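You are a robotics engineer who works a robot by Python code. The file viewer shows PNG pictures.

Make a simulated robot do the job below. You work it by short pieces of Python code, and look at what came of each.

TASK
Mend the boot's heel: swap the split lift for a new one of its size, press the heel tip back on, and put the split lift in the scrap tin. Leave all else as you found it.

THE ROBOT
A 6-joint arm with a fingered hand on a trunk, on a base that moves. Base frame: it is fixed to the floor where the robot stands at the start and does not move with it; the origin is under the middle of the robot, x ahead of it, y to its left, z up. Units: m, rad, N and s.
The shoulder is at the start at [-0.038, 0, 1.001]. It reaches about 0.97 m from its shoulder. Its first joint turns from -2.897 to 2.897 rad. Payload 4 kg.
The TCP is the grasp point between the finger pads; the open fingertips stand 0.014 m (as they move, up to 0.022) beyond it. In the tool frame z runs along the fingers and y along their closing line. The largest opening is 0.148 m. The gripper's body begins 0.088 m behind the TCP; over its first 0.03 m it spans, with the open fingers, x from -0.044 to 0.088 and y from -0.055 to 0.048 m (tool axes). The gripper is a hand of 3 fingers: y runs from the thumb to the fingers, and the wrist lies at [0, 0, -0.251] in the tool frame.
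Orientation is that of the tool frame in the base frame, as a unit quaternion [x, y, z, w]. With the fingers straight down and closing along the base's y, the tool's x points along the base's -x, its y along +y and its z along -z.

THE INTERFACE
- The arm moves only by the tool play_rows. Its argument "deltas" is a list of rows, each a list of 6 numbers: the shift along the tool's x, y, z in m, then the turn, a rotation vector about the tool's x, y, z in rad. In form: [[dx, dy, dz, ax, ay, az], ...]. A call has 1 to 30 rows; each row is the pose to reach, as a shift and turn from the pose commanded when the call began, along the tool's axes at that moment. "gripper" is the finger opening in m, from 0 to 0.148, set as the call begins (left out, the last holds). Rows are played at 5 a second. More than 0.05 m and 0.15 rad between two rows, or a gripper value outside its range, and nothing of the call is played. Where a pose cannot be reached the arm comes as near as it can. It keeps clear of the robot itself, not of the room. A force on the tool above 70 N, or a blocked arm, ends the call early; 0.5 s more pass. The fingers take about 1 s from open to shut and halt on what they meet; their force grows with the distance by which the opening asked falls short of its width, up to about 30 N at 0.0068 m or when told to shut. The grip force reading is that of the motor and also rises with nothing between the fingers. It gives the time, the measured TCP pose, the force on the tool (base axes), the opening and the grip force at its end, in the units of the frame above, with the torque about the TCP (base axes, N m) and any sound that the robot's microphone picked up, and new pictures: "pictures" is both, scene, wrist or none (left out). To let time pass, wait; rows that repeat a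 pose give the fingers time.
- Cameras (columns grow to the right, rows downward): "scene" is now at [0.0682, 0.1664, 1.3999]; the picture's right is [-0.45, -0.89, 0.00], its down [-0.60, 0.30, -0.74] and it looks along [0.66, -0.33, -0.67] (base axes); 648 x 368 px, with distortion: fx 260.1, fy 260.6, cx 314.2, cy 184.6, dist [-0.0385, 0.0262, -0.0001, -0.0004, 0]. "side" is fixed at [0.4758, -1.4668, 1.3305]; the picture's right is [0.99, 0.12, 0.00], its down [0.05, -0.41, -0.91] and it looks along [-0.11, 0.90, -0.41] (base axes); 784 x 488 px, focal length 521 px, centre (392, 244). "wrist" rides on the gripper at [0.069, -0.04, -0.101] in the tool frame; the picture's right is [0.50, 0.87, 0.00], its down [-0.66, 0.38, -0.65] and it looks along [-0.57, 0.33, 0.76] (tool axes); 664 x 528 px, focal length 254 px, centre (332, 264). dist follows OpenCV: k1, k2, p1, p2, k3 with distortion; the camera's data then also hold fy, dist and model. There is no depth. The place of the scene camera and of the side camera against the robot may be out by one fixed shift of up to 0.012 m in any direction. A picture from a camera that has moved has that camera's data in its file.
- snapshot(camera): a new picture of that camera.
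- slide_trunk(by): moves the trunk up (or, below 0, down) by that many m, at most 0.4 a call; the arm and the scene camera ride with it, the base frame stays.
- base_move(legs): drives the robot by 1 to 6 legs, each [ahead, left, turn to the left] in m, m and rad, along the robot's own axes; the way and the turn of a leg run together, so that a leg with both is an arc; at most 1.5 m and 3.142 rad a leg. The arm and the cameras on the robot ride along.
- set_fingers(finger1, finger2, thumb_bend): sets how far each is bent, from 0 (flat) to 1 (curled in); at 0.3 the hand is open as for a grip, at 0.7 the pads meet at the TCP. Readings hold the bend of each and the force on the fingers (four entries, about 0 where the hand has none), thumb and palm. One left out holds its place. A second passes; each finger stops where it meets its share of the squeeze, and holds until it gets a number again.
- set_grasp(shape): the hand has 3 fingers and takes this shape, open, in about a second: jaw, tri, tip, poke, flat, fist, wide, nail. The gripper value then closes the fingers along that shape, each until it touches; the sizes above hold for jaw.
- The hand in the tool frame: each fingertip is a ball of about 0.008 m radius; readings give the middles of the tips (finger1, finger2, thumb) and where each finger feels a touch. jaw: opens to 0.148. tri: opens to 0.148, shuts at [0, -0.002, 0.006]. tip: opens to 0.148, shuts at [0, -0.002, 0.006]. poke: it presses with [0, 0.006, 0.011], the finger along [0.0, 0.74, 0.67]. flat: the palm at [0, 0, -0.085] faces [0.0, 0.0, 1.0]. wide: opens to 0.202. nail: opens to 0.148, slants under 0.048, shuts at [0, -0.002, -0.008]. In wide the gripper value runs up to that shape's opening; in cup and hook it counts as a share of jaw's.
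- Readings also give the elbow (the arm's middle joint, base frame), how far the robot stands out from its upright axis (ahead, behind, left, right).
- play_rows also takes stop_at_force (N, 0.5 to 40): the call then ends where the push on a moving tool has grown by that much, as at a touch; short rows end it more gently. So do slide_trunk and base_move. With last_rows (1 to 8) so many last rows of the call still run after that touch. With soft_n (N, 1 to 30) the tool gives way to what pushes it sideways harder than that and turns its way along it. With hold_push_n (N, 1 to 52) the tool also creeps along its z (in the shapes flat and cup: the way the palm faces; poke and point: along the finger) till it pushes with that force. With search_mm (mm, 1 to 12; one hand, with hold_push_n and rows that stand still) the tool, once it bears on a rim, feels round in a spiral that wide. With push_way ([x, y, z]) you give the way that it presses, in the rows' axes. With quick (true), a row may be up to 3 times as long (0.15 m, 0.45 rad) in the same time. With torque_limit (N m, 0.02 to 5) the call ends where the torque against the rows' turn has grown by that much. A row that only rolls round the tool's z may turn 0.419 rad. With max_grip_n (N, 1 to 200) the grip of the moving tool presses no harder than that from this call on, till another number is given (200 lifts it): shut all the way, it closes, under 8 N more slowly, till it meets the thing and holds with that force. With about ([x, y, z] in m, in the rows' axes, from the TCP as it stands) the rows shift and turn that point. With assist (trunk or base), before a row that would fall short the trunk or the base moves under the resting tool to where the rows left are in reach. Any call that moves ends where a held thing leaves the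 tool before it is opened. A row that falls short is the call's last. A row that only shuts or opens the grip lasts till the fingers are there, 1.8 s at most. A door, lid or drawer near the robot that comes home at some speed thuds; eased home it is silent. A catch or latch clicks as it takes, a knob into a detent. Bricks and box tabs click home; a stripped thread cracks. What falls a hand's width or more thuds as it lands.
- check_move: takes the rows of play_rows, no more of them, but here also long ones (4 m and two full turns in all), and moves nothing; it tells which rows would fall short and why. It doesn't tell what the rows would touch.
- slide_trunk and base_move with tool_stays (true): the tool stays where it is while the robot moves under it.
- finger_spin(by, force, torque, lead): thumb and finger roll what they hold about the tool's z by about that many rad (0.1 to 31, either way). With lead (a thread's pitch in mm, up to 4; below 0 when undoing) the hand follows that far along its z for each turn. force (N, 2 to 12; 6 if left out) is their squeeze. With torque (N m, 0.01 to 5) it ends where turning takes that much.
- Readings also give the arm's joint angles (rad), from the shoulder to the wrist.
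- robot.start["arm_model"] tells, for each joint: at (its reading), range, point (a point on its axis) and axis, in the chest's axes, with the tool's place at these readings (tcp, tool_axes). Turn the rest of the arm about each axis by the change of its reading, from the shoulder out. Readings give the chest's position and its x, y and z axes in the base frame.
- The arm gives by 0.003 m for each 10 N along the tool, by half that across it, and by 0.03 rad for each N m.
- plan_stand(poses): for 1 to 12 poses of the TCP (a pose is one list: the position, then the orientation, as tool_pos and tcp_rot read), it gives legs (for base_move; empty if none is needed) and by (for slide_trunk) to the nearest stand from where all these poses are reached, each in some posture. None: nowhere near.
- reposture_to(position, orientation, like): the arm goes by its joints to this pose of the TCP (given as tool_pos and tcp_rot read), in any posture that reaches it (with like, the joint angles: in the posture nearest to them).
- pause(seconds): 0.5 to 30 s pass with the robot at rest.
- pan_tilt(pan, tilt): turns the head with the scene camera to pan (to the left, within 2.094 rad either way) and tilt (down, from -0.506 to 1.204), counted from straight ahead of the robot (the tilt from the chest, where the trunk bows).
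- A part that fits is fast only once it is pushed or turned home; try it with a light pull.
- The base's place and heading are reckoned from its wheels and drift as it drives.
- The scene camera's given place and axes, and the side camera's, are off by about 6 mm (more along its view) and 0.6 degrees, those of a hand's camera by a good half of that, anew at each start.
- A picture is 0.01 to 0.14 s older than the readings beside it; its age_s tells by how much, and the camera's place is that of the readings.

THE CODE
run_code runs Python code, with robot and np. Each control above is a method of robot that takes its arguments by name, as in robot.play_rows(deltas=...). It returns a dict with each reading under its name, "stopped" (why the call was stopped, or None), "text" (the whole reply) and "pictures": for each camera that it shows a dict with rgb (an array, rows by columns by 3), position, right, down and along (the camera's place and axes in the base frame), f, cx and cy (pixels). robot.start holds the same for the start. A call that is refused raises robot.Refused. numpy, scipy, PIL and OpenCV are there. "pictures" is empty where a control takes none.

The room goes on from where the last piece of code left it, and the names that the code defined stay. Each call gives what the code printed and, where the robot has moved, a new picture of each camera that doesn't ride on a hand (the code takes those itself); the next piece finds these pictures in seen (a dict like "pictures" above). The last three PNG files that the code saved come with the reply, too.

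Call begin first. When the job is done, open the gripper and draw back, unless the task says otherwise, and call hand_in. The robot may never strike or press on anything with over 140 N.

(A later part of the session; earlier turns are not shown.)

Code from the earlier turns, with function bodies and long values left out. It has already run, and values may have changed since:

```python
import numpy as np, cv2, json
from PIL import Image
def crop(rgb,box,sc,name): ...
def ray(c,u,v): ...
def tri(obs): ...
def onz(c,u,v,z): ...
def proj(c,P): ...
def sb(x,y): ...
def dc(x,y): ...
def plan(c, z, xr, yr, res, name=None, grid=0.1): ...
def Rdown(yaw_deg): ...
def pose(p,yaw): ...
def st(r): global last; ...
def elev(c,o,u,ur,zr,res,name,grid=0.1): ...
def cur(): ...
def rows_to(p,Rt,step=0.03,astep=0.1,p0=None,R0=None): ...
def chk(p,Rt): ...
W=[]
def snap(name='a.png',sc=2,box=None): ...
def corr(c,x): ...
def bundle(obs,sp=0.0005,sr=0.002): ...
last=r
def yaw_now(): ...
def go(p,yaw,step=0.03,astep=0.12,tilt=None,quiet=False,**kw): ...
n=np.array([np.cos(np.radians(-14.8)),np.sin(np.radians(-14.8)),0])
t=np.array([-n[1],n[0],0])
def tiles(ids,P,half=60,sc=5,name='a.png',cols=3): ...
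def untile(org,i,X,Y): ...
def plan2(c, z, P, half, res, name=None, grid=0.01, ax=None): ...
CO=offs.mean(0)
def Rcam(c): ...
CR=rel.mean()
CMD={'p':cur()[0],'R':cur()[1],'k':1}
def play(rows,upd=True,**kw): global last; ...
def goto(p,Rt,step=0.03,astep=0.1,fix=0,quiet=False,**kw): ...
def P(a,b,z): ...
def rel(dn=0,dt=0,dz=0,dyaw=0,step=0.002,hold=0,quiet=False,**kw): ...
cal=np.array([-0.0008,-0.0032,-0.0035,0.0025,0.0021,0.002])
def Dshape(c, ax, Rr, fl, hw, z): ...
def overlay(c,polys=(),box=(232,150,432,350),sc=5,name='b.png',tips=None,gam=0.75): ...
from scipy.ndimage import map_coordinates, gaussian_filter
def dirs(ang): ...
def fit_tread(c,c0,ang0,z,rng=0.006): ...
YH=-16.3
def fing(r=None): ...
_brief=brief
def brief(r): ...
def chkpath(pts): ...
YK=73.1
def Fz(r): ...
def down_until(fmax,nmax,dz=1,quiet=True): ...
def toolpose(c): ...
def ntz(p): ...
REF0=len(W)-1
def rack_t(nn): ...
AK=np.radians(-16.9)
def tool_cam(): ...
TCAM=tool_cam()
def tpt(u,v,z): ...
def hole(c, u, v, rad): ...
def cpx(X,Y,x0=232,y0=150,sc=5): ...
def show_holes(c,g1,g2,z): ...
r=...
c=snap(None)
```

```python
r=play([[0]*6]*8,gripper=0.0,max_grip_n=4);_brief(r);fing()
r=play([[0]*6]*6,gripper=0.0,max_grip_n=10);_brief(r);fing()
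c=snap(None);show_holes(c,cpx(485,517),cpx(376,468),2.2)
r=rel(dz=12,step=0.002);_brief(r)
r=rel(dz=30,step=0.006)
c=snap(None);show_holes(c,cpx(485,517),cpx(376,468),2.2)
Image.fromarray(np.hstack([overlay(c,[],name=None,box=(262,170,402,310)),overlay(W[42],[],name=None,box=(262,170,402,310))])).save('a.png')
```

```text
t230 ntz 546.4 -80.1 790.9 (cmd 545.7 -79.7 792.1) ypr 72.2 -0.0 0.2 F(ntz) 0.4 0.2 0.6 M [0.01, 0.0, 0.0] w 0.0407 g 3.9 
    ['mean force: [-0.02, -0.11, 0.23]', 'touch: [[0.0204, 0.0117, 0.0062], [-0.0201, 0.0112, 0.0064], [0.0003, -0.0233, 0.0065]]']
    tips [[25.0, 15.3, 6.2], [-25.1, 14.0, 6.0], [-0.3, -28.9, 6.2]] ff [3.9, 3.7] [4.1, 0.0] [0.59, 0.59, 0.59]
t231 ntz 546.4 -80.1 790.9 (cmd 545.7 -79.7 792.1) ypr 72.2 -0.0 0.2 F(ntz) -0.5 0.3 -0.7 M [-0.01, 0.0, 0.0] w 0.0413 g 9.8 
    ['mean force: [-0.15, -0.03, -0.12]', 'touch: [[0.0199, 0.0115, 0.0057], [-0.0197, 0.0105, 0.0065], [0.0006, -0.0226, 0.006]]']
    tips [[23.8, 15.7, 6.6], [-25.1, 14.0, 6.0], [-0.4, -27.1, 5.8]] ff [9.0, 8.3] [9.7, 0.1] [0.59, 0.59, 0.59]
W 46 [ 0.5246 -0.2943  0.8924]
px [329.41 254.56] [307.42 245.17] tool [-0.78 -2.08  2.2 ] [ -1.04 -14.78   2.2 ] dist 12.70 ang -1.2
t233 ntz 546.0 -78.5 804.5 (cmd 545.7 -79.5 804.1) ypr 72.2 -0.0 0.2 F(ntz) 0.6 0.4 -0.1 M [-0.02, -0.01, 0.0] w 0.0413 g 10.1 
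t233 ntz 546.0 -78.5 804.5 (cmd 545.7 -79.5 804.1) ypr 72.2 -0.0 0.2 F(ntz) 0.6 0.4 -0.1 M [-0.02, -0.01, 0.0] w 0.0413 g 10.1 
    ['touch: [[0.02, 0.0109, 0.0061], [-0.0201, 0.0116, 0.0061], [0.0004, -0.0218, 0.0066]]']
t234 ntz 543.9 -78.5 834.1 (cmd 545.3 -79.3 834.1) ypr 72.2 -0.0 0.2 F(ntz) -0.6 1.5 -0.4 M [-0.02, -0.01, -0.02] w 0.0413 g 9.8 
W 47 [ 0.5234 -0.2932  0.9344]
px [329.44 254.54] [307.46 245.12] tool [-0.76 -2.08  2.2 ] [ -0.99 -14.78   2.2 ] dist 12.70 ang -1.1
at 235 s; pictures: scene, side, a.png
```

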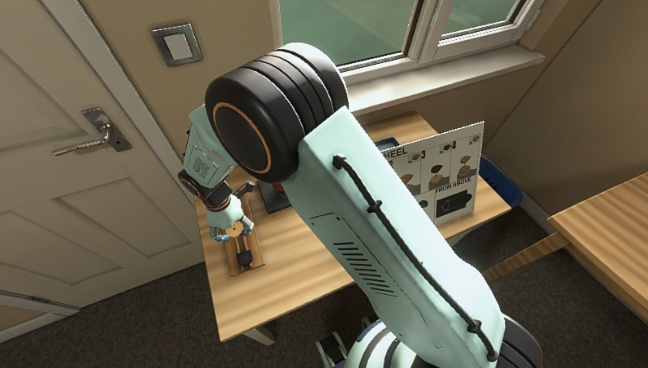

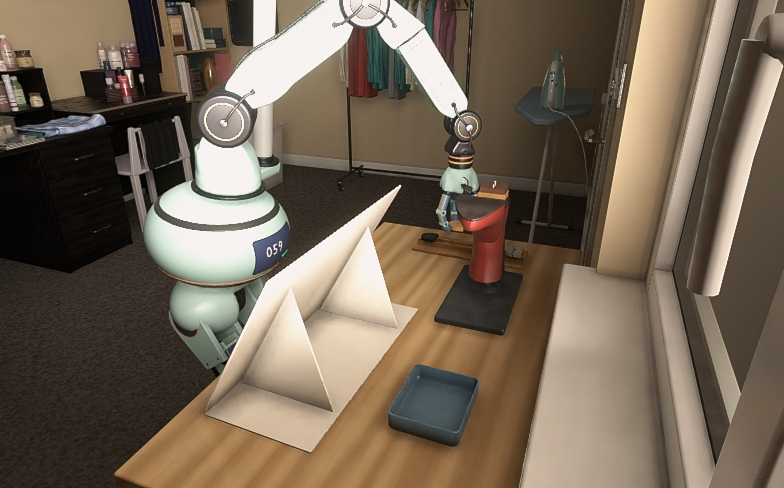

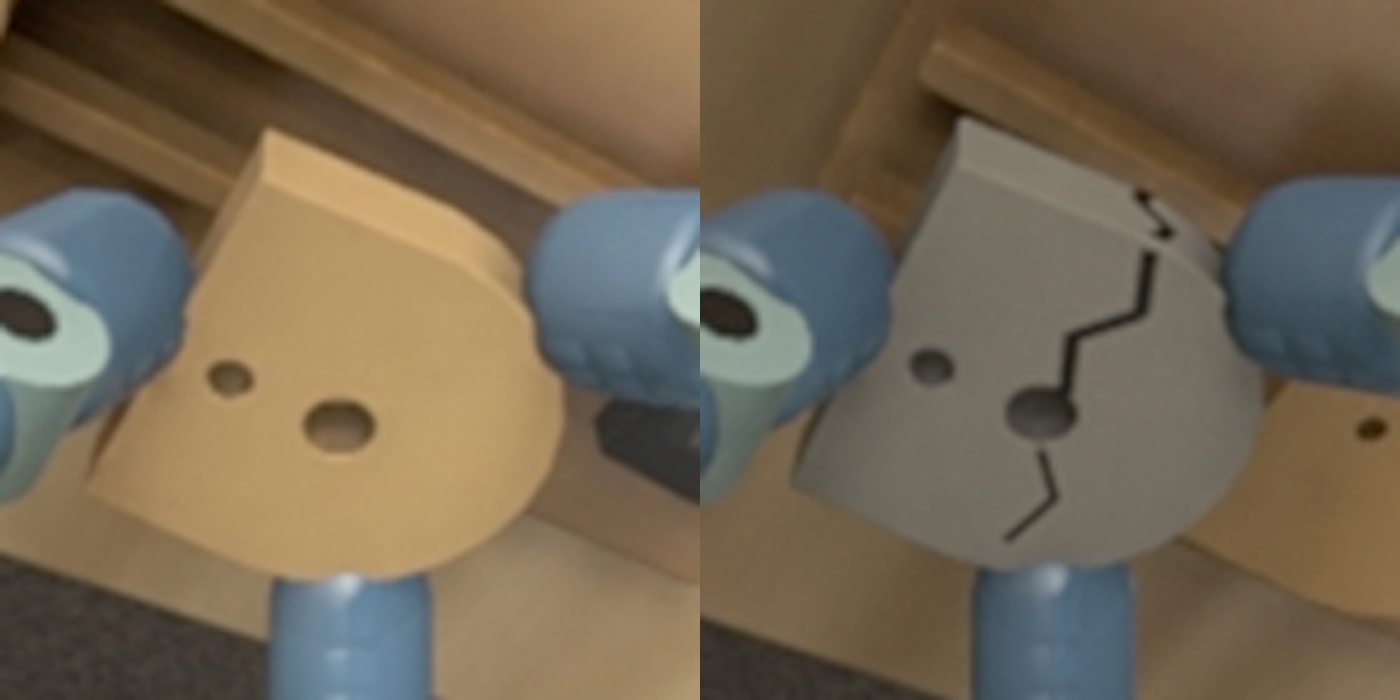

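```python
go(P(545,-79,1045),72.2,step=0.025)
go(P(580,-150,1090),30,step=0.02)
YL=-15.0
go(P(663.6,-261.4,1085),YL,step=0.02)
go(P(663.6,-261.4,1050),YL,step=0.008)
go(P(663.6,-261.4,1040),YL,step=0.003)
go(P(663.6,-261.4,1033.0),YL,step=0.002)
c=snap(None)
def reg(c,cr,box):
    x0,y0,x1,y1=box;S_=4
    def prep(c):
        g=cv2.resize(c['rgb'].astype(np.float32).mean(2),None,fx=S_,fy=S_,interpolation=cv2.INTER_CUBIC);g=np.log(g.clip(5)+10)
        return cv2.GaussianBlur(g,(0,0),2)-cv2.GaussianBlur(g,(0,0),10)
    a,b=prep(c),prep(cr);T_=b[y0*S_:y1*S_,x0*S_:x1*S_];m=14
    res=cv2.matchTemplate(a[(y0-m)*S_:(y1+m)*S_,(x0-m)*S_:(x1+m)*S_],T_,cv2.TM_CCOEFF_NORMED)
    _,mx,_,loc=cv2.minMaxLoc(res);return np.array(loc)/S_-m,round(mx,2)
print(reg(c,W[38],(300,150,345,185)),reg(c,W[38],(345,160,385,200)))
Image.fromarray(np.hstack([overlay(c,[],name=None,box=(262,140,402,310)),overlay(W[38],[],name=None,box=(262,140,402,310))])).save('a.png')
show_holes(c,cpx(485,527),cpx(376,478),2.2);
```

```text
t237 ntz 543.5 -77.0 1044.6 (cmd 544.6 -78.5 1044.9) ypr 72.2 -0.0 0.2 F(ntz) 0.7 -0.0 -0.9 M [0.01, 0.0, 0.01] w 0.0413 g 9.9 
t239 ntz 583.2 -151.2 1089.0 (cmd 580.8 -150.3 1089.8) ypr 29.8 0.2 -0.3 F(ntz) 1.2 0.3 -0.2 M [-0.02, 0.01, 0.03] w 0.0417 g 10.3 
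t240 ntz 664.6 -259.3 1084.1 (cmd 663.8 -260.9 1084.8) ypr -15.1 0.1 -0.1 F(ntz) 1.0 0.4 0.0 M [-0.01, -0.01, 0.05] w 0.0418 g 10.1 
t242 ntz 664.2 -261.2 1050.9 (cmd 663.7 -261.4 1050.2) ypr -14.9 0.1 -0.1 F(ntz) -0.9 -0.1 -0.5 M [-0.02, 0.03, 0.04] w 0.0418 g 9.7 
t243 ntz 664.5 -261.7 1040.4 (cmd 663.7 -261.4 1040.0) ypr -14.9 0.1 -0.1 F(ntz) 0.6 -0.3 -0.2 M [-0.03, -0.03, -0.01] w 0.0424 g 10.1 
t244 ntz 663.1 -262.2 1034.1 (cmd 663.5 -261.5 1033.1) ypr -14.9 0.1 -0.1 F(ntz) 0.2 -0.0 -0.1 M [-0.01, 0.0, 0.02] w 0.0424 g 10.3 
W 48 [ 0.4987 -0.4431  1.1355]
(array([2.25, 0.75]), 0.94) (array([0.25, 0.25]), 0.96)
px [327.56 254.25] [305.43 243.97] tool [-1.08 -3.02  2.2 ] [ -0.86 -15.99   2.2 ] dist 12.97 ang 1.0
at 244 s; pictures: scene, side, a.png
```

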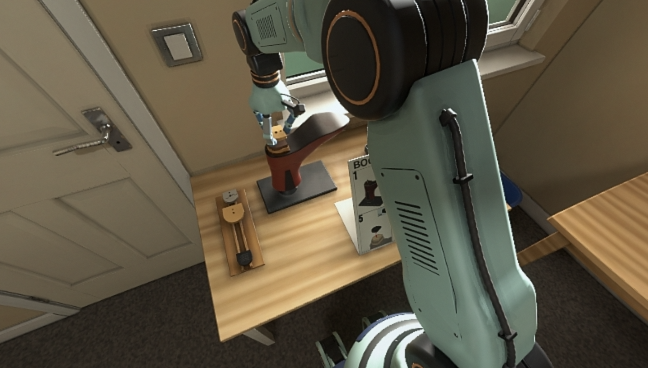

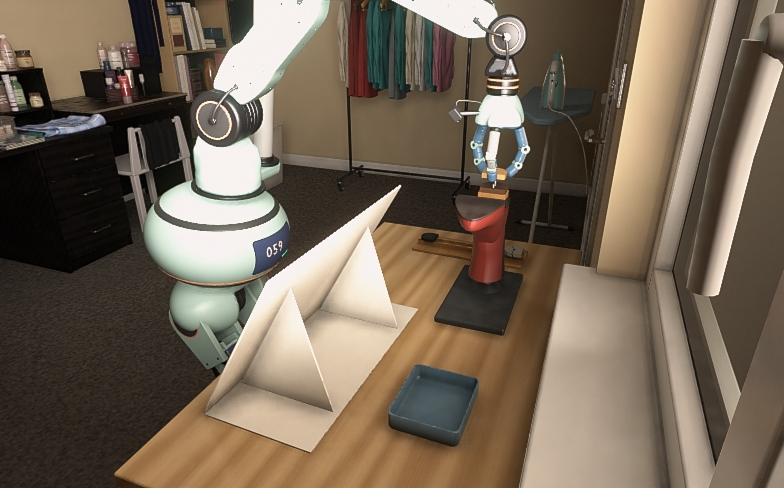

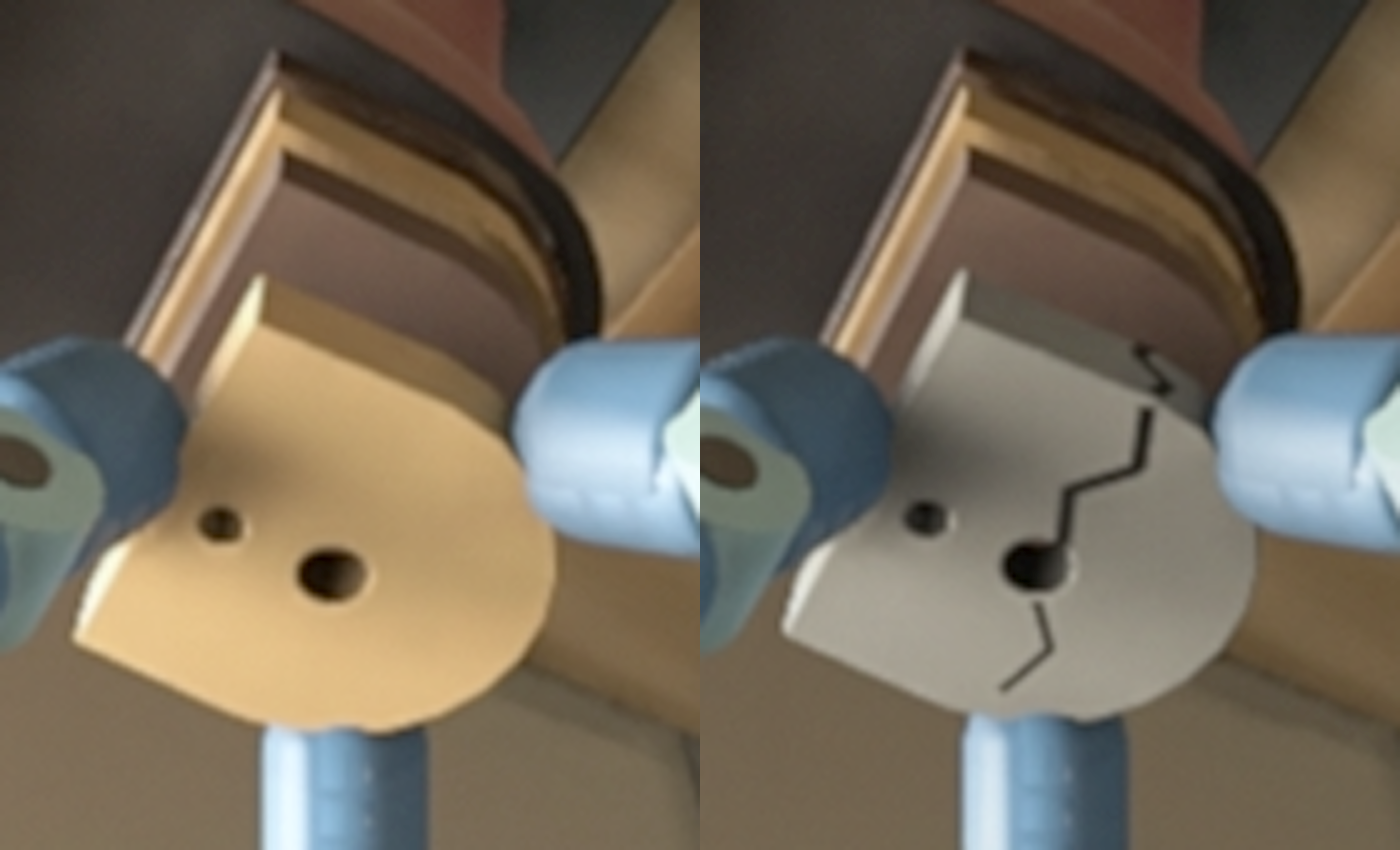

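```python
rel(dn=-0.1,dt=0.5,dz=-3,dyaw=-0.4,upd=False)
def insert(fmax,nmax,dz=0.7,gain=0.25):
    for i in range(nmax):
        F=Fz(last);g=gain if np.hypot(F[0],F[1])>0.9 else 0
        r=rel(dn=np.clip(g*F@n,-.4,.4),dt=np.clip(g*F@t,-.4,.4),dz=-dz,hold=2,upd=False,quiet=True);F=Fz(r)
        print('cmd',ntz(CMD['p']),'meas',ntz(np.array(r['tool_pos'])),'F %.1f %.1f %.1f'%(F@n,F@t,F[2]),r['moment'],[l for l in r['text'].split('\n') if 'heard' in l] or '',r['stopped'] or '')
        if r['stopped'] or F[2]>fmax: break
    return r
r=insert(3.0,22)
c=snap(None)
Image.fromarray(np.hstack([overlay(c,[],name=None,box=(262,140,402,310)),overlay(W[REF0],[],name=None,box=(262,140,402,310))])).save('a.png')
```

```text
t245 ntz 664.8 -260.7 1031.0 (cmd 663.4 -261.0 1030.1) ypr -15.4 0.0 -0.1 F(ntz) 0.0 -0.1 0.9 M [-0.03, -0.01, 0.0] w 0.0424 g 9.7 
cmd [ 663.4 -261.  1029.4] meas [ 663.8 -260.7 1031. ] F -0.0 0.4 -0.7 [0.03, 0.01, 0.04]  
cmd [ 663.4 -261.  1028.7] meas [ 663.4 -260.6 1027.7] F 0.3 0.2 -0.0 [-0.02, -0.04, 0.02]  
cmd [ 663.4 -261.  1028. ] meas [ 663.4 -260.6 1027.7] F 0.1 -0.1 -0.7 [0.02, 0.0, -0.01]  
cmd [ 663.4 -261.  1027.3] meas [ 664.5 -260.1 1027.5] F 0.1 0.0 -0.4 [-0.01, -0.01, -0.02]  
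cmd [ 663.4 -261.  1026.6] meas [ 664.4 -260.1 1027.5] F -0.0 0.1 -0.9 [0.01, 0.01, -0.03]  
cmd [ 663.4 -261.  1025.9] meas [ 664.  -260.2 1027.6] F -0.4 -0.2 -0.3 [0.01, 0.02, -0.01]  
cmd [ 663.4 -261.  1025.2] meas [ 664.  -260.2 1027.7] F -0.1 -0.1 -0.9 [-0.04, 0.04, 0.02]  
cmd [ 663.4 -261.  1024.5] meas [ 665.1 -261.  1024.8] F -0.2 -0.0 -0.5 [-0.02, -0.02, 0.01]  
cmd [ 663.4 -261.  1023.8] meas [ 665.2 -260.9 1024.8] F 0.1 -0.1 -0.4 [0.01, -0.03, -0.01]  
cmd [ 663.4 -261.  1023.1] meas [ 664.8 -261.4 1023. ] F -0.2 0.1 -0.2 [0.0, 0.0, 0.01]  
cmd [ 663.4 -261.  1022.4] meas [ 664.8 -260.7 1022.2] F 1.5 0.2 0.2 [0.02, -0.03, -0.01]  
cmd [ 663.8 -260.9 1021.7] meas [ 664.9 -260.7 1021.8] F 0.3 0.2 -0.1 [0.01, -0.02, -0.01]  
cmd [ 663.8 -260.9 1021. ] meas [ 665.  -260.7 1021.8] F 0.3 0.1 -0.1 [-0.03, 0.04, 0.0]  
cmd [ 663.8 -260.9 1020.3] meas [ 664.8 -262.3 1021.6] F 0.3 0.1 0.4 [-0.01, 0.03, -0.02]  
cmd [ 663.8 -260.9 1019.6] meas [ 664.4 -260.9 1020.3] F 1.3 -0.1 -0.1 [-0.04, -0.02, 0.02]  
cmd [ 664.2 -261.  1018.9] meas [ 664.6 -260.9 1020.3] F 1.4 0.1 0.4 [0.01, -0.02, 0.0]  
cmd [ 664.5 -260.9 1018.2] meas [ 664.7 -260.9 1020.2] F 0.7 0.5 -0.2 [0.0, -0.02, -0.05]  
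cmd [ 664.5 -260.9 1017.5] meas [ 664.6 -261.2 1018.7] F -0.0 -0.2 0.3 [0.0, 0.0, 0.02]  
cmd [ 664.5 -260.9 1016.8] meas [ 665.8 -260.7 1016.7] F 0.4 0.0 -0.8 [-0.01, -0.02, 0.01]  
cmd [ 664.5 -260.9 1016.1] meas [ 665.8 -260.7 1016.8] F 0.0 0.4 0.1 [-0.03, 0.01, 0.01]  
cmd [ 664.5 -260.9 1015.4] meas [ 665.9 -261.  1015.6] F 0.5 -0.3 -0.1 [0.0, 0.0, 0.02]  
cmd [ 664.5 -260.9 1014.7] meas [ 664.5 -260.6 1014.9] F -0.1 0.2 1.2 [0.01, -0.03, 0.01]  
W 49 [ 0.5004 -0.4421  1.1174]
at 261 s; pictures: scene, side, a.png
```

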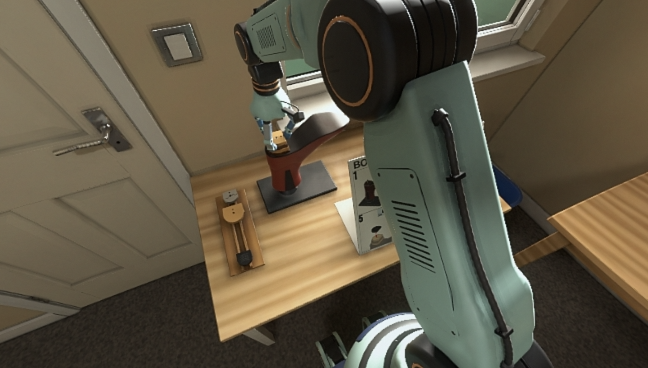

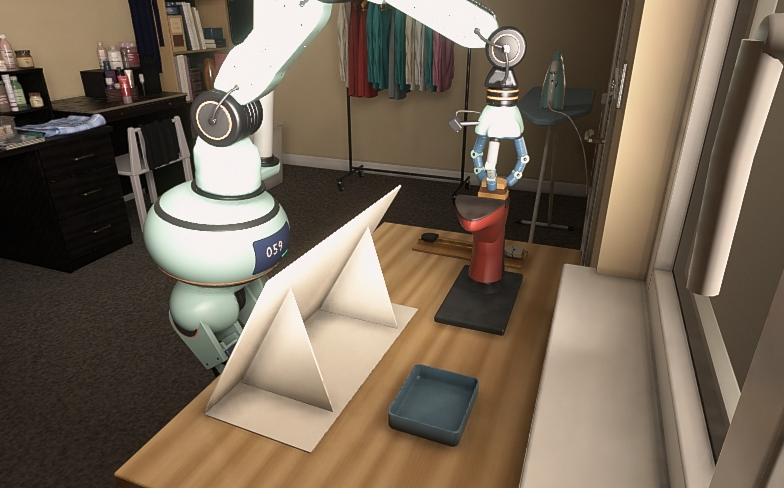

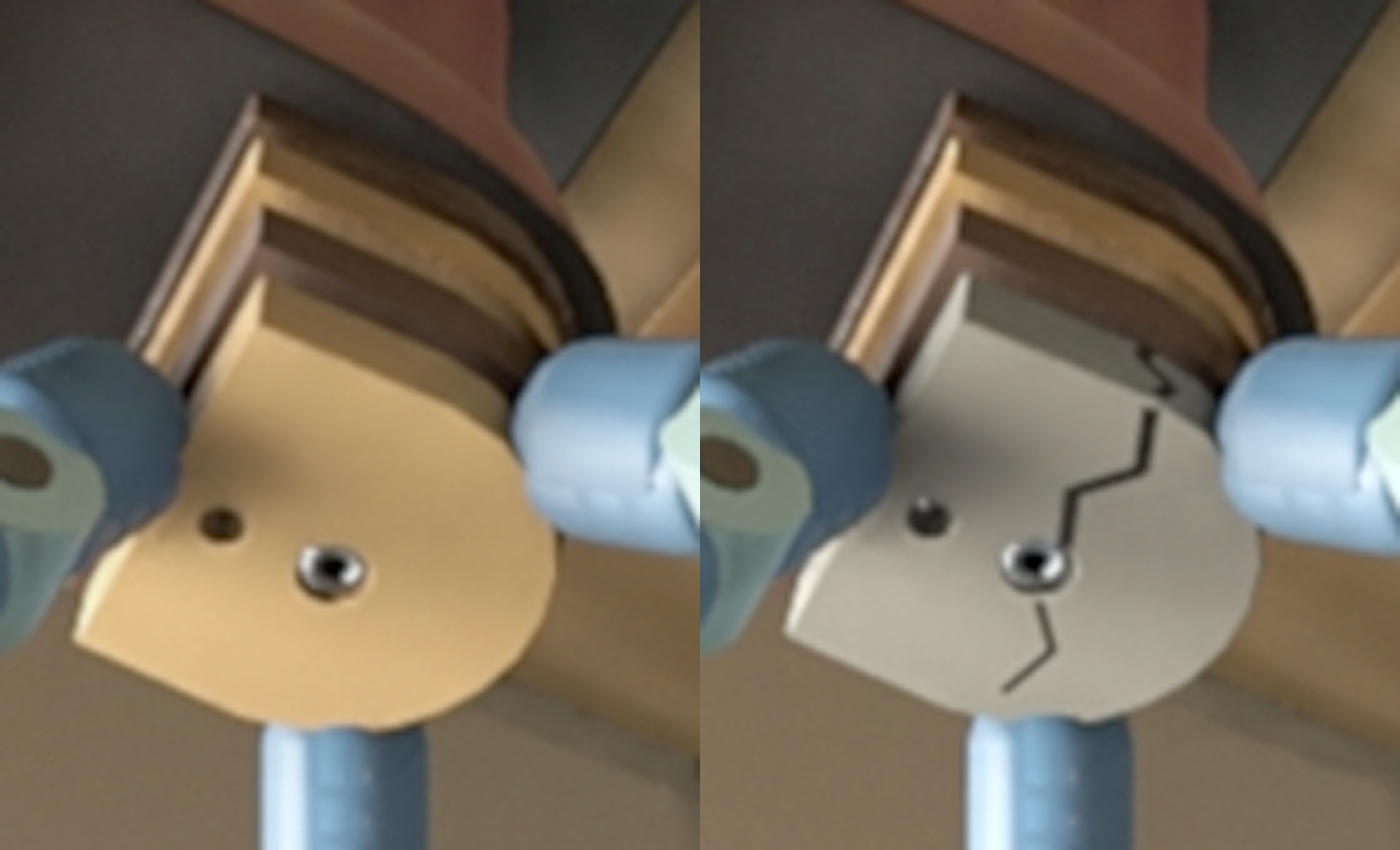

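```python
r=insert(4.0,5)
rel(dz=1.5,hold=1,upd=False)
r=play([[0]*6]*4,gripper=0.056);brief(r)
go(P(664.8,-260,1040),YH,step=0.005)
c=snap(None);NEW=len(W)-1
Image.fromarray(np.hstack([overlay(c,[],name=None,box=(262,130,402,290)),overlay(W[28],[],name=None,box=(262,130,402,290))])).save('a.png')
```

```text
cmd [ 664.5 -260.9 1014. ] meas [ 664.1 -260.3 1014.6] F 1.0 0.7 2.0 [0.0, -0.06, 0.03]  
cmd [ 664.7 -260.8 1013.3] meas [ 664.1 -260.3 1014.6] F 0.8 -0.1 3.1 [0.05, -0.05, -0.02]  
cmd [ 664.7 -260.8 1012.6] meas [ 664.2 -260.2 1014.4] F 0.4 -0.4 4.2 [0.01, -0.06, 0.02]  
t263 ntz 664.8 -260.4 1014.7 (cmd 664.7 -260.8 1014.1) ypr -15.4 0.0 -0.0 F(ntz) -1.8 1.1 1.7 M [-0.01, 0.03, 0.02] w 0.0414 g 9.7 
t265 ntz 665.9 -261.0 1014.0 (cmd 664.7 -260.8 1014.1) ypr -15.4 0.0 -0.1 F(ntz) -0.4 0.1 -0.4 M [0.01, 0.01, 0.01] w 0.0564 g 0.1 
    ['mean force: [-0.14, 0.15, 0.35]']
t266 ntz 665.5 -260.9 1040.6 (cmd 664.9 -260.1 1040.1) ypr -16.3 0.0 -0.1 F(ntz) 0.4 0.2 -0.2 M [-0.03, 0.0, 0.03] w 0.0564 g 0.1 
W 50 [ 0.5001 -0.4408  1.1413]
at 266 s; pictures: scene, side, a.png
```

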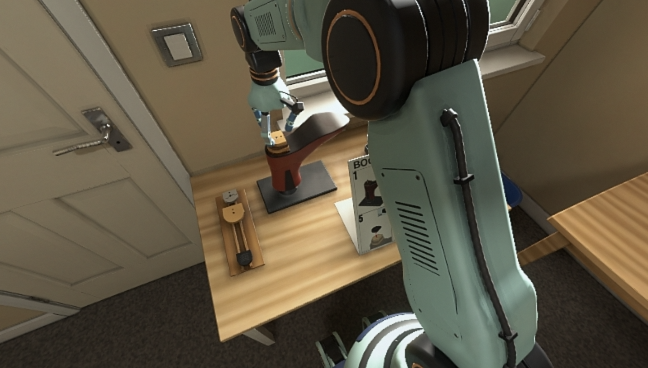

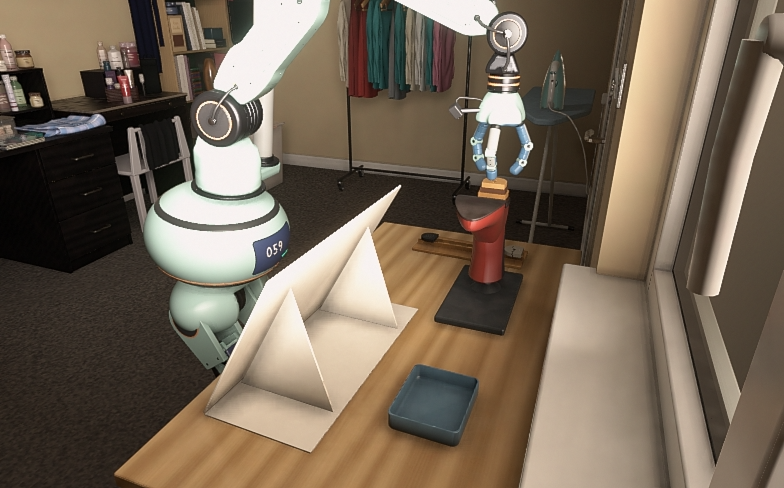

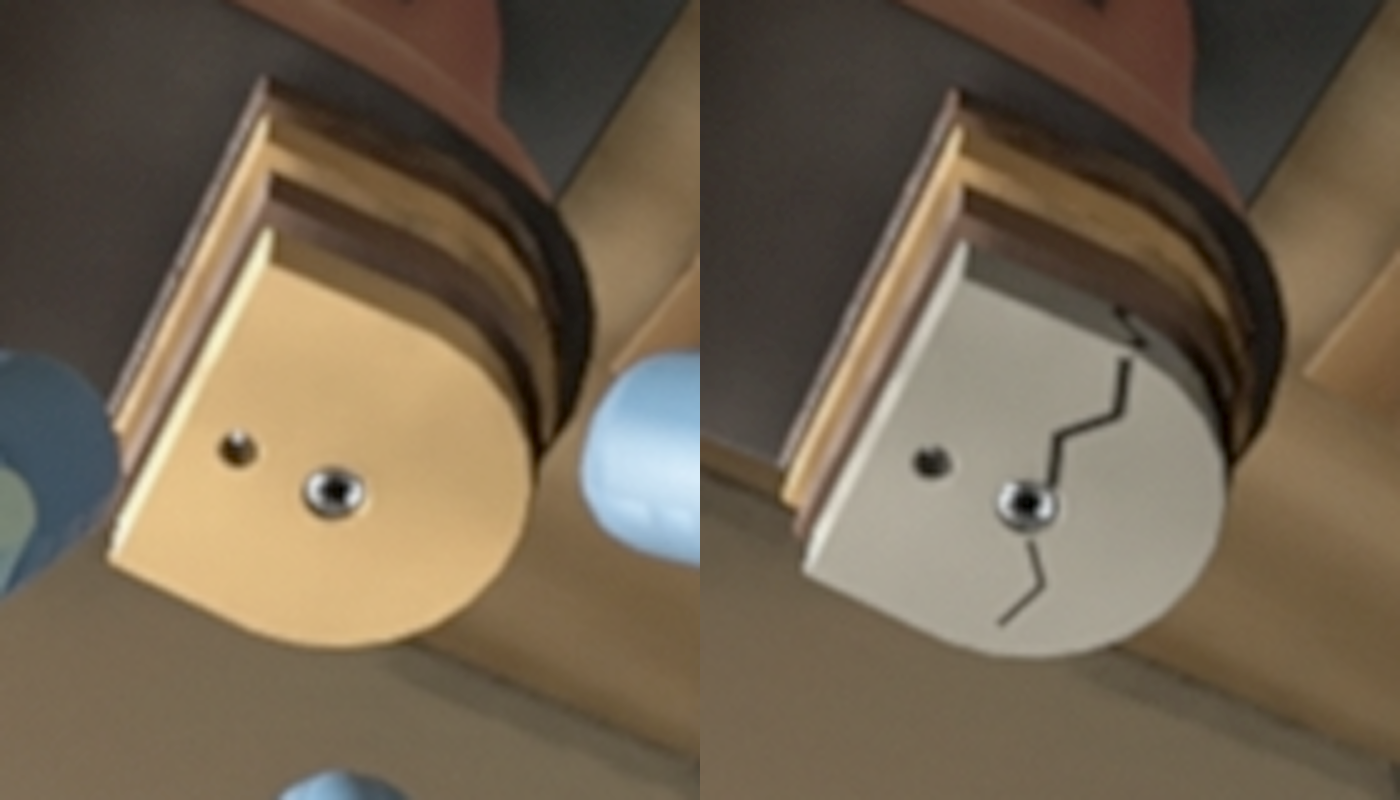

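```python
go(P(664.8,-260,1085),YH,step=0.015)
go(P(560,-150,1085),30,step=0.03)
go(P(471.6,-79.6,1040),YK,step=0.03)
go(P(471.6,-79.6,830),YK,step=0.03,gripper=0.052)
go(P(471.6,-79.6,811.8),YK,step=0.006)
c=snap(None);fit_tread(c,P(474,-79.6,0),AK,0.7891);fit_tread(W[27],P(474,-79.6,0),AK,0.7891)
go(P(471.6,-79.6,800),YK,step=0.004)
go(P(471.6,-79.6,792.0),YK,step=0.002)
c=snap(None)
def tread_tool(c,z):
    # tread pose in the tool frame, for a top face z mm beyond the TCP
    pt,Rt=toolpose(c);C0=pt+Rt.apply([0,-0.0025,z/1e3]);a=Rt.apply([0,-1,0])
    import io,contextlib
    with contextlib.redirect_stdout(io.StringIO()):
        C,ang=fit_tread(c,C0,np.arctan2(a[1],a[0]),C0[2],0.003)
    q=Rt.inv().apply(C-pt)*1e3;da=np.degrees(ang-np.arctan2(a[1],a[0]))
    print('tread in tool',q.round(2),'turn (world sense) %.1f'%da);return q,da
for i in [21,23,24,25,26,len(W)-1]: tread_tool(W[i],3.2)
Image.fromarray(np.hstack([overlay(c,[],name=None,box=(262,170,402,310)),overlay(W[26],[],name=None,box=(262,170,402,310))])).save('a.png')
```

```text
t267 ntz 664.2 -261.1 1083.8 (cmd 664.7 -260.3 1084.7) ypr -16.3 0.0 -0.1 F(ntz) -0.9 0.4 -0.4 M [-0.01, -0.02, -0.01] w 0.0564 g 0.1 
t269 ntz 557.5 -150.2 1087.4 (cmd 559.4 -150.0 1085.6) ypr 30.3 -0.3 0.1 F(ntz) -0.5 0.1 0.6 M [0.0, 0.0, 0.0] w 0.0564 g 0.0 
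t271 ntz 472.8 -79.8 1039.8 (cmd 471.9 -79.6 1040.0) ypr 73.0 -0.2 -0.3 F(ntz) -0.4 -0.4 0.1 M [-0.01, -0.01, -0.01] w 0.0564 g 0.2 
t273 ntz 474.7 -79.2 830.9 (cmd 472.4 -79.5 830.2) ypr 72.9 -0.0 -0.3 F(ntz) 0.3 0.1 -0.6 M [-0.01, -0.03, 0.03] w 0.0523 g 0.0 
t274 ntz 471.4 -79.1 811.8 (cmd 471.6 -79.5 811.8) ypr 72.8 0.2 0.3 F(ntz) 0.5 0.7 -0.3 M [-0.02, 0.0, -0.03] w 0.0523 g 0.2 
W 51 [ 0.4555 -0.2756  0.9123]
tread n,t 474.5 -81.0 ang -16.9 score 18.7 | rel. to tool n,t,z [  1.6  -0.4 -22.3]
tread n,t 472.9 -79.7 ang -17.1 score 20.8 | rel. to tool n,t,z [  1.2   0.9 -23.1]
t275 ntz 470.8 -78.2 800.4 (cmd 471.5 -79.5 800.0) ypr 72.8 0.2 0.1 F(ntz) 0.7 0.6 -0.3 M [-0.01, -0.01, 0.0] w 0.0523 g 0.0 
t276 ntz 472.3 -79.0 791.8 (cmd 471.7 -79.5 792.0) ypr 72.8 0.2 0.3 F(ntz) -0.7 -1.2 -0.2 M [0.0, 0.0, 0.01] w 0.0523 g 0.0 
W 52 [ 0.4551 -0.2746  0.8927]
tread in tool [-1.12 -2.44  3.2 ] turn (world sense) 0.5
tread in tool [-1.09 -2.28  3.2 ] turn (world sense) -0.4
tread in tool [-1.08 -2.41  3.2 ] turn (world sense) 0.4
tread in tool [-0.4  -2.66  3.2 ] turn (world sense) 0.6
tread in tool [-1.03 -2.42  3.2 ] turn (world sense) 0.2
tread in tool [ 0.94 -0.96  3.21] turn (world sense) -0.0
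at 276 s; pictures: scene, side, a.png
```

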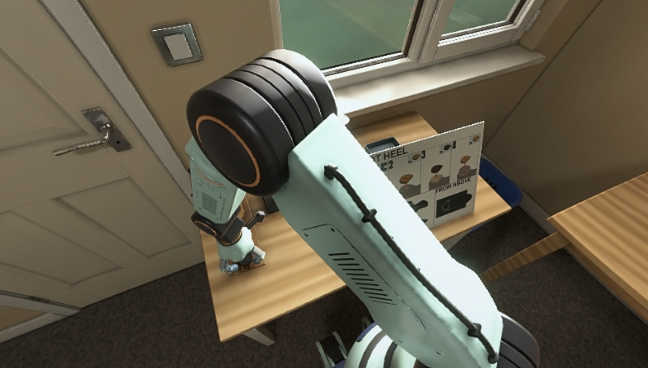

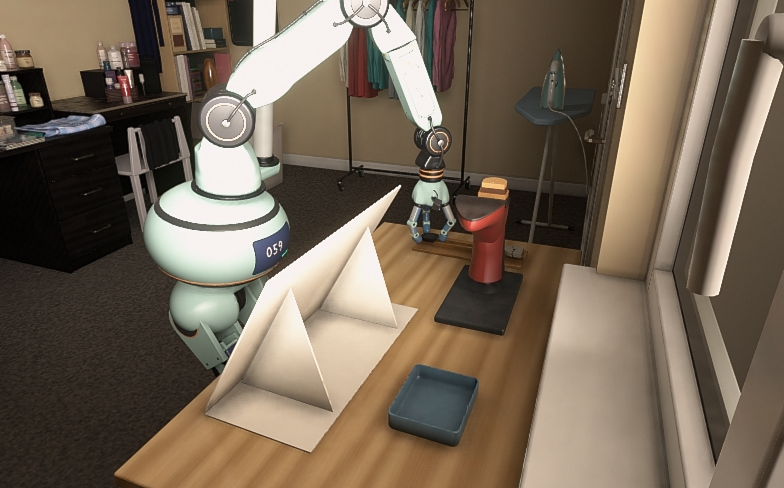

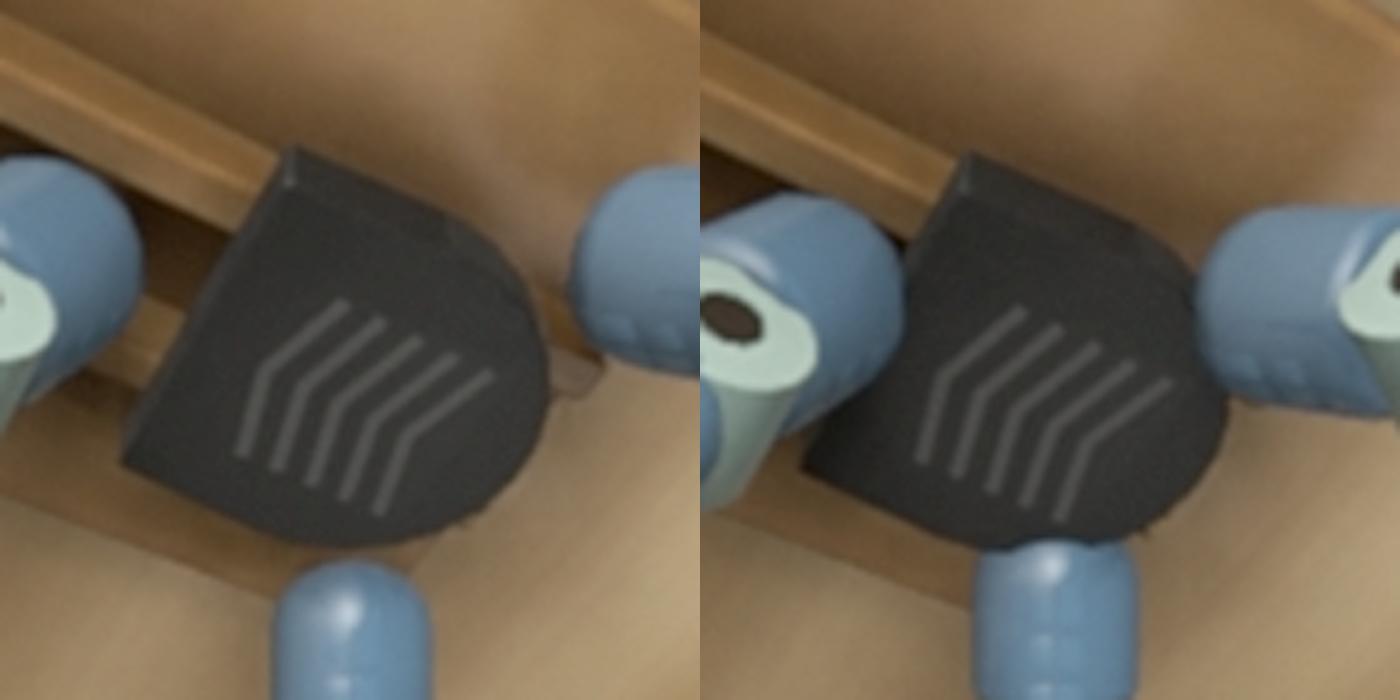

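```python
rel(dn=-1.3,dt=-1.7,dz=-0.3,hold=1,upd=False)
c=snap(None);tread_tool(c,3.2)
r=play([[0]*6]*3,gripper=0.045)
r=play([[0]*6]*8,gripper=0.0,max_grip_n=4);_brief(r);fing()
r=play([[0]*6]*6,gripper=0.0,max_grip_n=11);_brief(r);fing()
c=snap(None);tread_tool(c,3.2)
rel(dz=14,step=0.002);rel(dz=30,step=0.006)
c=snap(None);tread_tool(c,3.2)
Image.fromarray(np.hstack([overlay(c,[],name=None,box=(262,170,402,310)),overlay(W[25],[],name=None,box=(262,170,402,310))])).save('a.png')
```

```text
t277 ntz 470.7 -81.7 790.8 (cmd 470.4 -81.2 791.7) ypr 72.8 0.2 0.3 F(ntz) 0.8 -0.3 -0.9 M [0.01, 0.01, 0.0] w 0.0523 g 0.1 
W 53 [ 0.4525 -0.2774  0.8927]
tread in tool [-2.56 -2.7   3.2 ] turn (world sense) -0.0
t280 ntz 470.9 -81.5 790.9 (cmd 470.4 -81.2 791.7) ypr 72.8 0.2 0.3 F(ntz) 0.6 0.9 0.3 M [0.02, 0.0, 0.02] w 0.0373 g 3.8 
    ['mean force: [0.19, -0.01, 0.12]', 'touch: [[0.0178, 0.0108, 0.0055], [-0.019, 0.0095, 0.0059], [0.0, -0.0213, 0.0064]]']
    tips [[23.0, 12.6, 5.3], [-24.2, 14.2, 6.1], [0.3, -27.5, 6.1]] ff [3.4, 3.9] [4.1, 0.1] [0.6, 0.59, 0.6]
t281 ntz 470.8 -81.5 790.8 (cmd 470.4 -81.2 791.7) ypr 72.8 0.2 0.3 F(ntz) -0.4 0.3 0.5 M [-0.01, 0.0, 0.01] w 0.0375 g 11.2 
    ['mean force: [-0.22, 0.29, -0.05]', 'touch: [[0.0178, 0.0096, 0.006], [-0.0188, 0.0098, 0.0067], [-0.0008, -0.0216, 0.0066]]']
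    tips [[22.3, 12.6, 5.2], [-23.4, 12.3, 5.4], [-0.8, -26.1, 6.0]] ff [9.6, 10.0] [10.2, 0.1] [0.61, 0.6, 0.6]
W 54 [ 0.4526 -0.2773  0.8927]
tread in tool [-1.52 -1.45  3.21] turn (world sense) -0.2
t283 ntz 469.6 -80.7 804.9 (cmd 470.3 -81.2 805.6) ypr 72.8 0.2 0.3 F(ntz) -0.6 1.1 0.4 M [0.0, -0.01, 0.01] w 0.0375 g 11.3 
t285 ntz 469.2 -81.8 835.9 (cmd 470.0 -81.3 835.7) ypr 72.8 0.2 0.3 F(ntz) 0.9 -0.4 -0.2 M [0.02, -0.01, -0.02] w 0.0374 g 11.0 
W 55 [ 0.4522 -0.2765  0.9367]
tread in tool [-1.86 -1.65  3.2 ] turn (world sense) -0.7
at 285 s; pictures: scene, side, a.png
```

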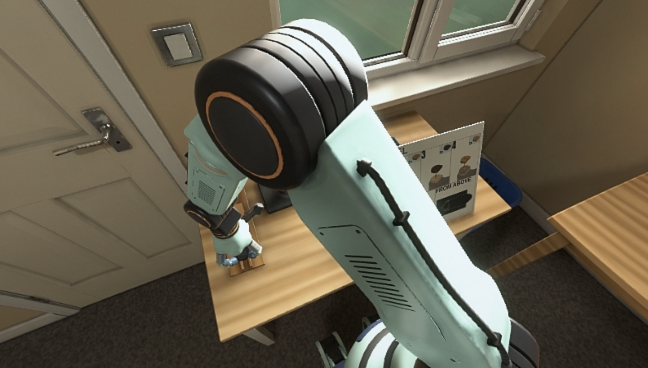

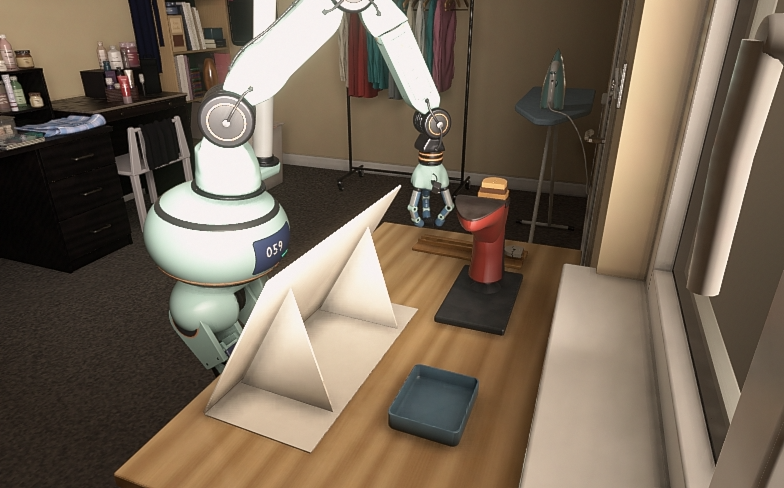

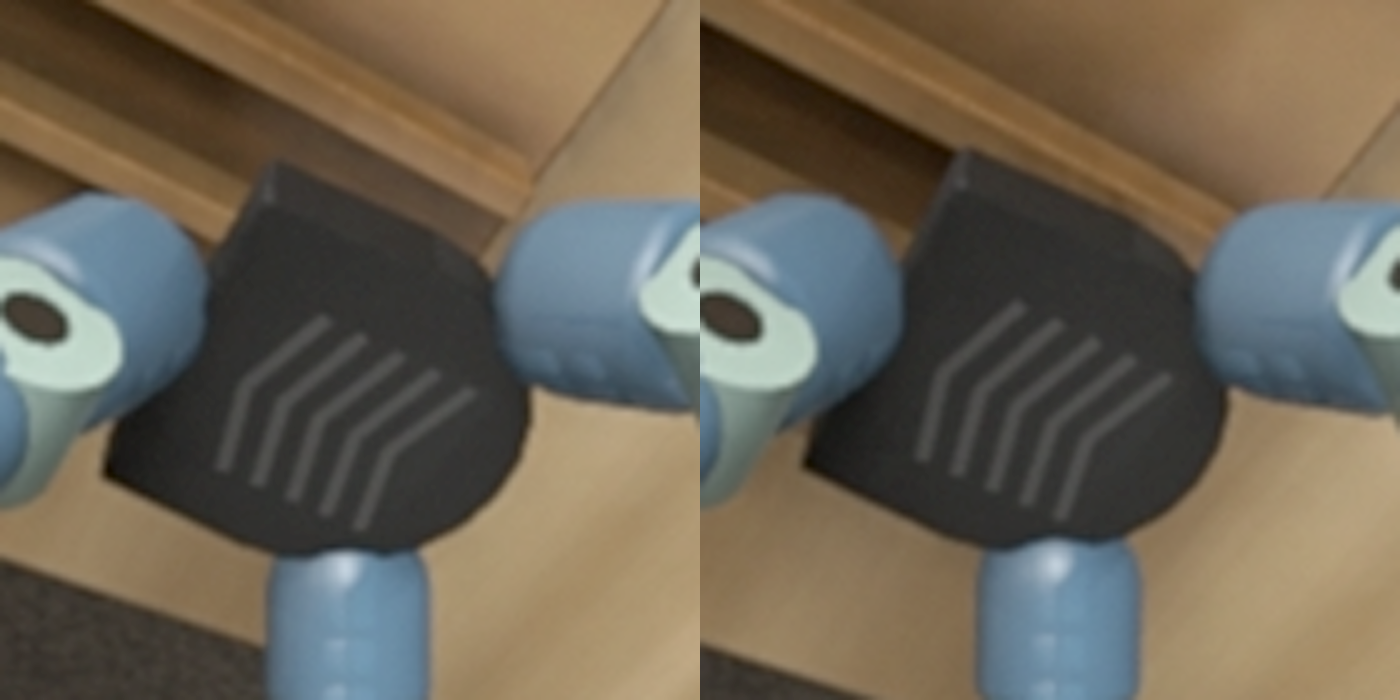

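```python
go(P(471,-80,1045),72.8,step=0.025)
go(P(570,-150,1095),30,step=0.02)
YT=-15.4
go(P(663.4,-260.9,1090),YT,step=0.02)
go(P(663.4,-260.9,1060),YT,step=0.008)
go(P(663.4,-260.9,1050),YT,step=0.003)
go(P(663.4,-260.9,1042.2),YT,step=0.002)
c=snap(None);tread_tool(c,3.2)
print(reg(c,W[23],(300,150,345,178)),reg(c,W[23],(360,160,385,205)))
Image.fromarray(np.hstack([overlay(c,[],name=None,box=(262,140,402,310)),overlay(W[23],[],name=None,box=(262,140,402,310))])).save('a.png')
```

```text
t287 ntz 471.0 -80.9 1046.0 (cmd 471.0 -80.2 1045.2) ypr 72.8 0.1 0.2 F(ntz) -0.4 -0.3 0.4 M [-0.01, 0.03, 0.01] w 0.0379 g 11.1 
t289 ntz 570.2 -148.2 1094.5 (cmd 570.0 -149.5 1094.9) ypr 29.9 0.1 0.1 F(ntz) 0.2 -0.4 -0.6 M [-0.02, 0.02, -0.01] w 0.0374 g 11.2 
t291 ntz 665.3 -261.2 1091.2 (cmd 663.9 -261.0 1090.3) ypr -15.3 -0.5 -0.1 F(ntz) -0.6 -0.5 0.0 M [0.0, 0.01, -0.05] w 0.0374 g 10.7 
t292 ntz 663.2 -260.1 1059.8 (cmd 663.4 -260.7 1060.0) ypr -15.3 -0.1 0.2 F(ntz) -0.2 0.5 -0.8 M [0.01, 0.01, 0.02] w 0.0374 g 11.3 
t293 ntz 663.0 -259.0 1050.5 (cmd 663.4 -260.7 1050.1) ypr -15.3 -0.1 0.2 F(ntz) 0.6 0.2 -0.1 M [0.02, 0.01, 0.01] w 0.0374 g 10.7 
t294 ntz 663.4 -261.0 1042.0 (cmd 663.4 -260.9 1042.2) ypr -15.3 0.2 -0.3 F(ntz) -0.7 0.2 -0.7 M [0.0, -0.03, -0.03] w 0.0374 g 10.8 
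W 56 [ 0.4994 -0.442   1.1441]
tread in tool [-1.89 -1.82  3.2 ] turn (world sense) -0.3
(array([1.5 , 2.75]), 0.94) (array([0.5 , 2.75]), 0.93)
at 294 s; pictures: scene, side, a.png
```

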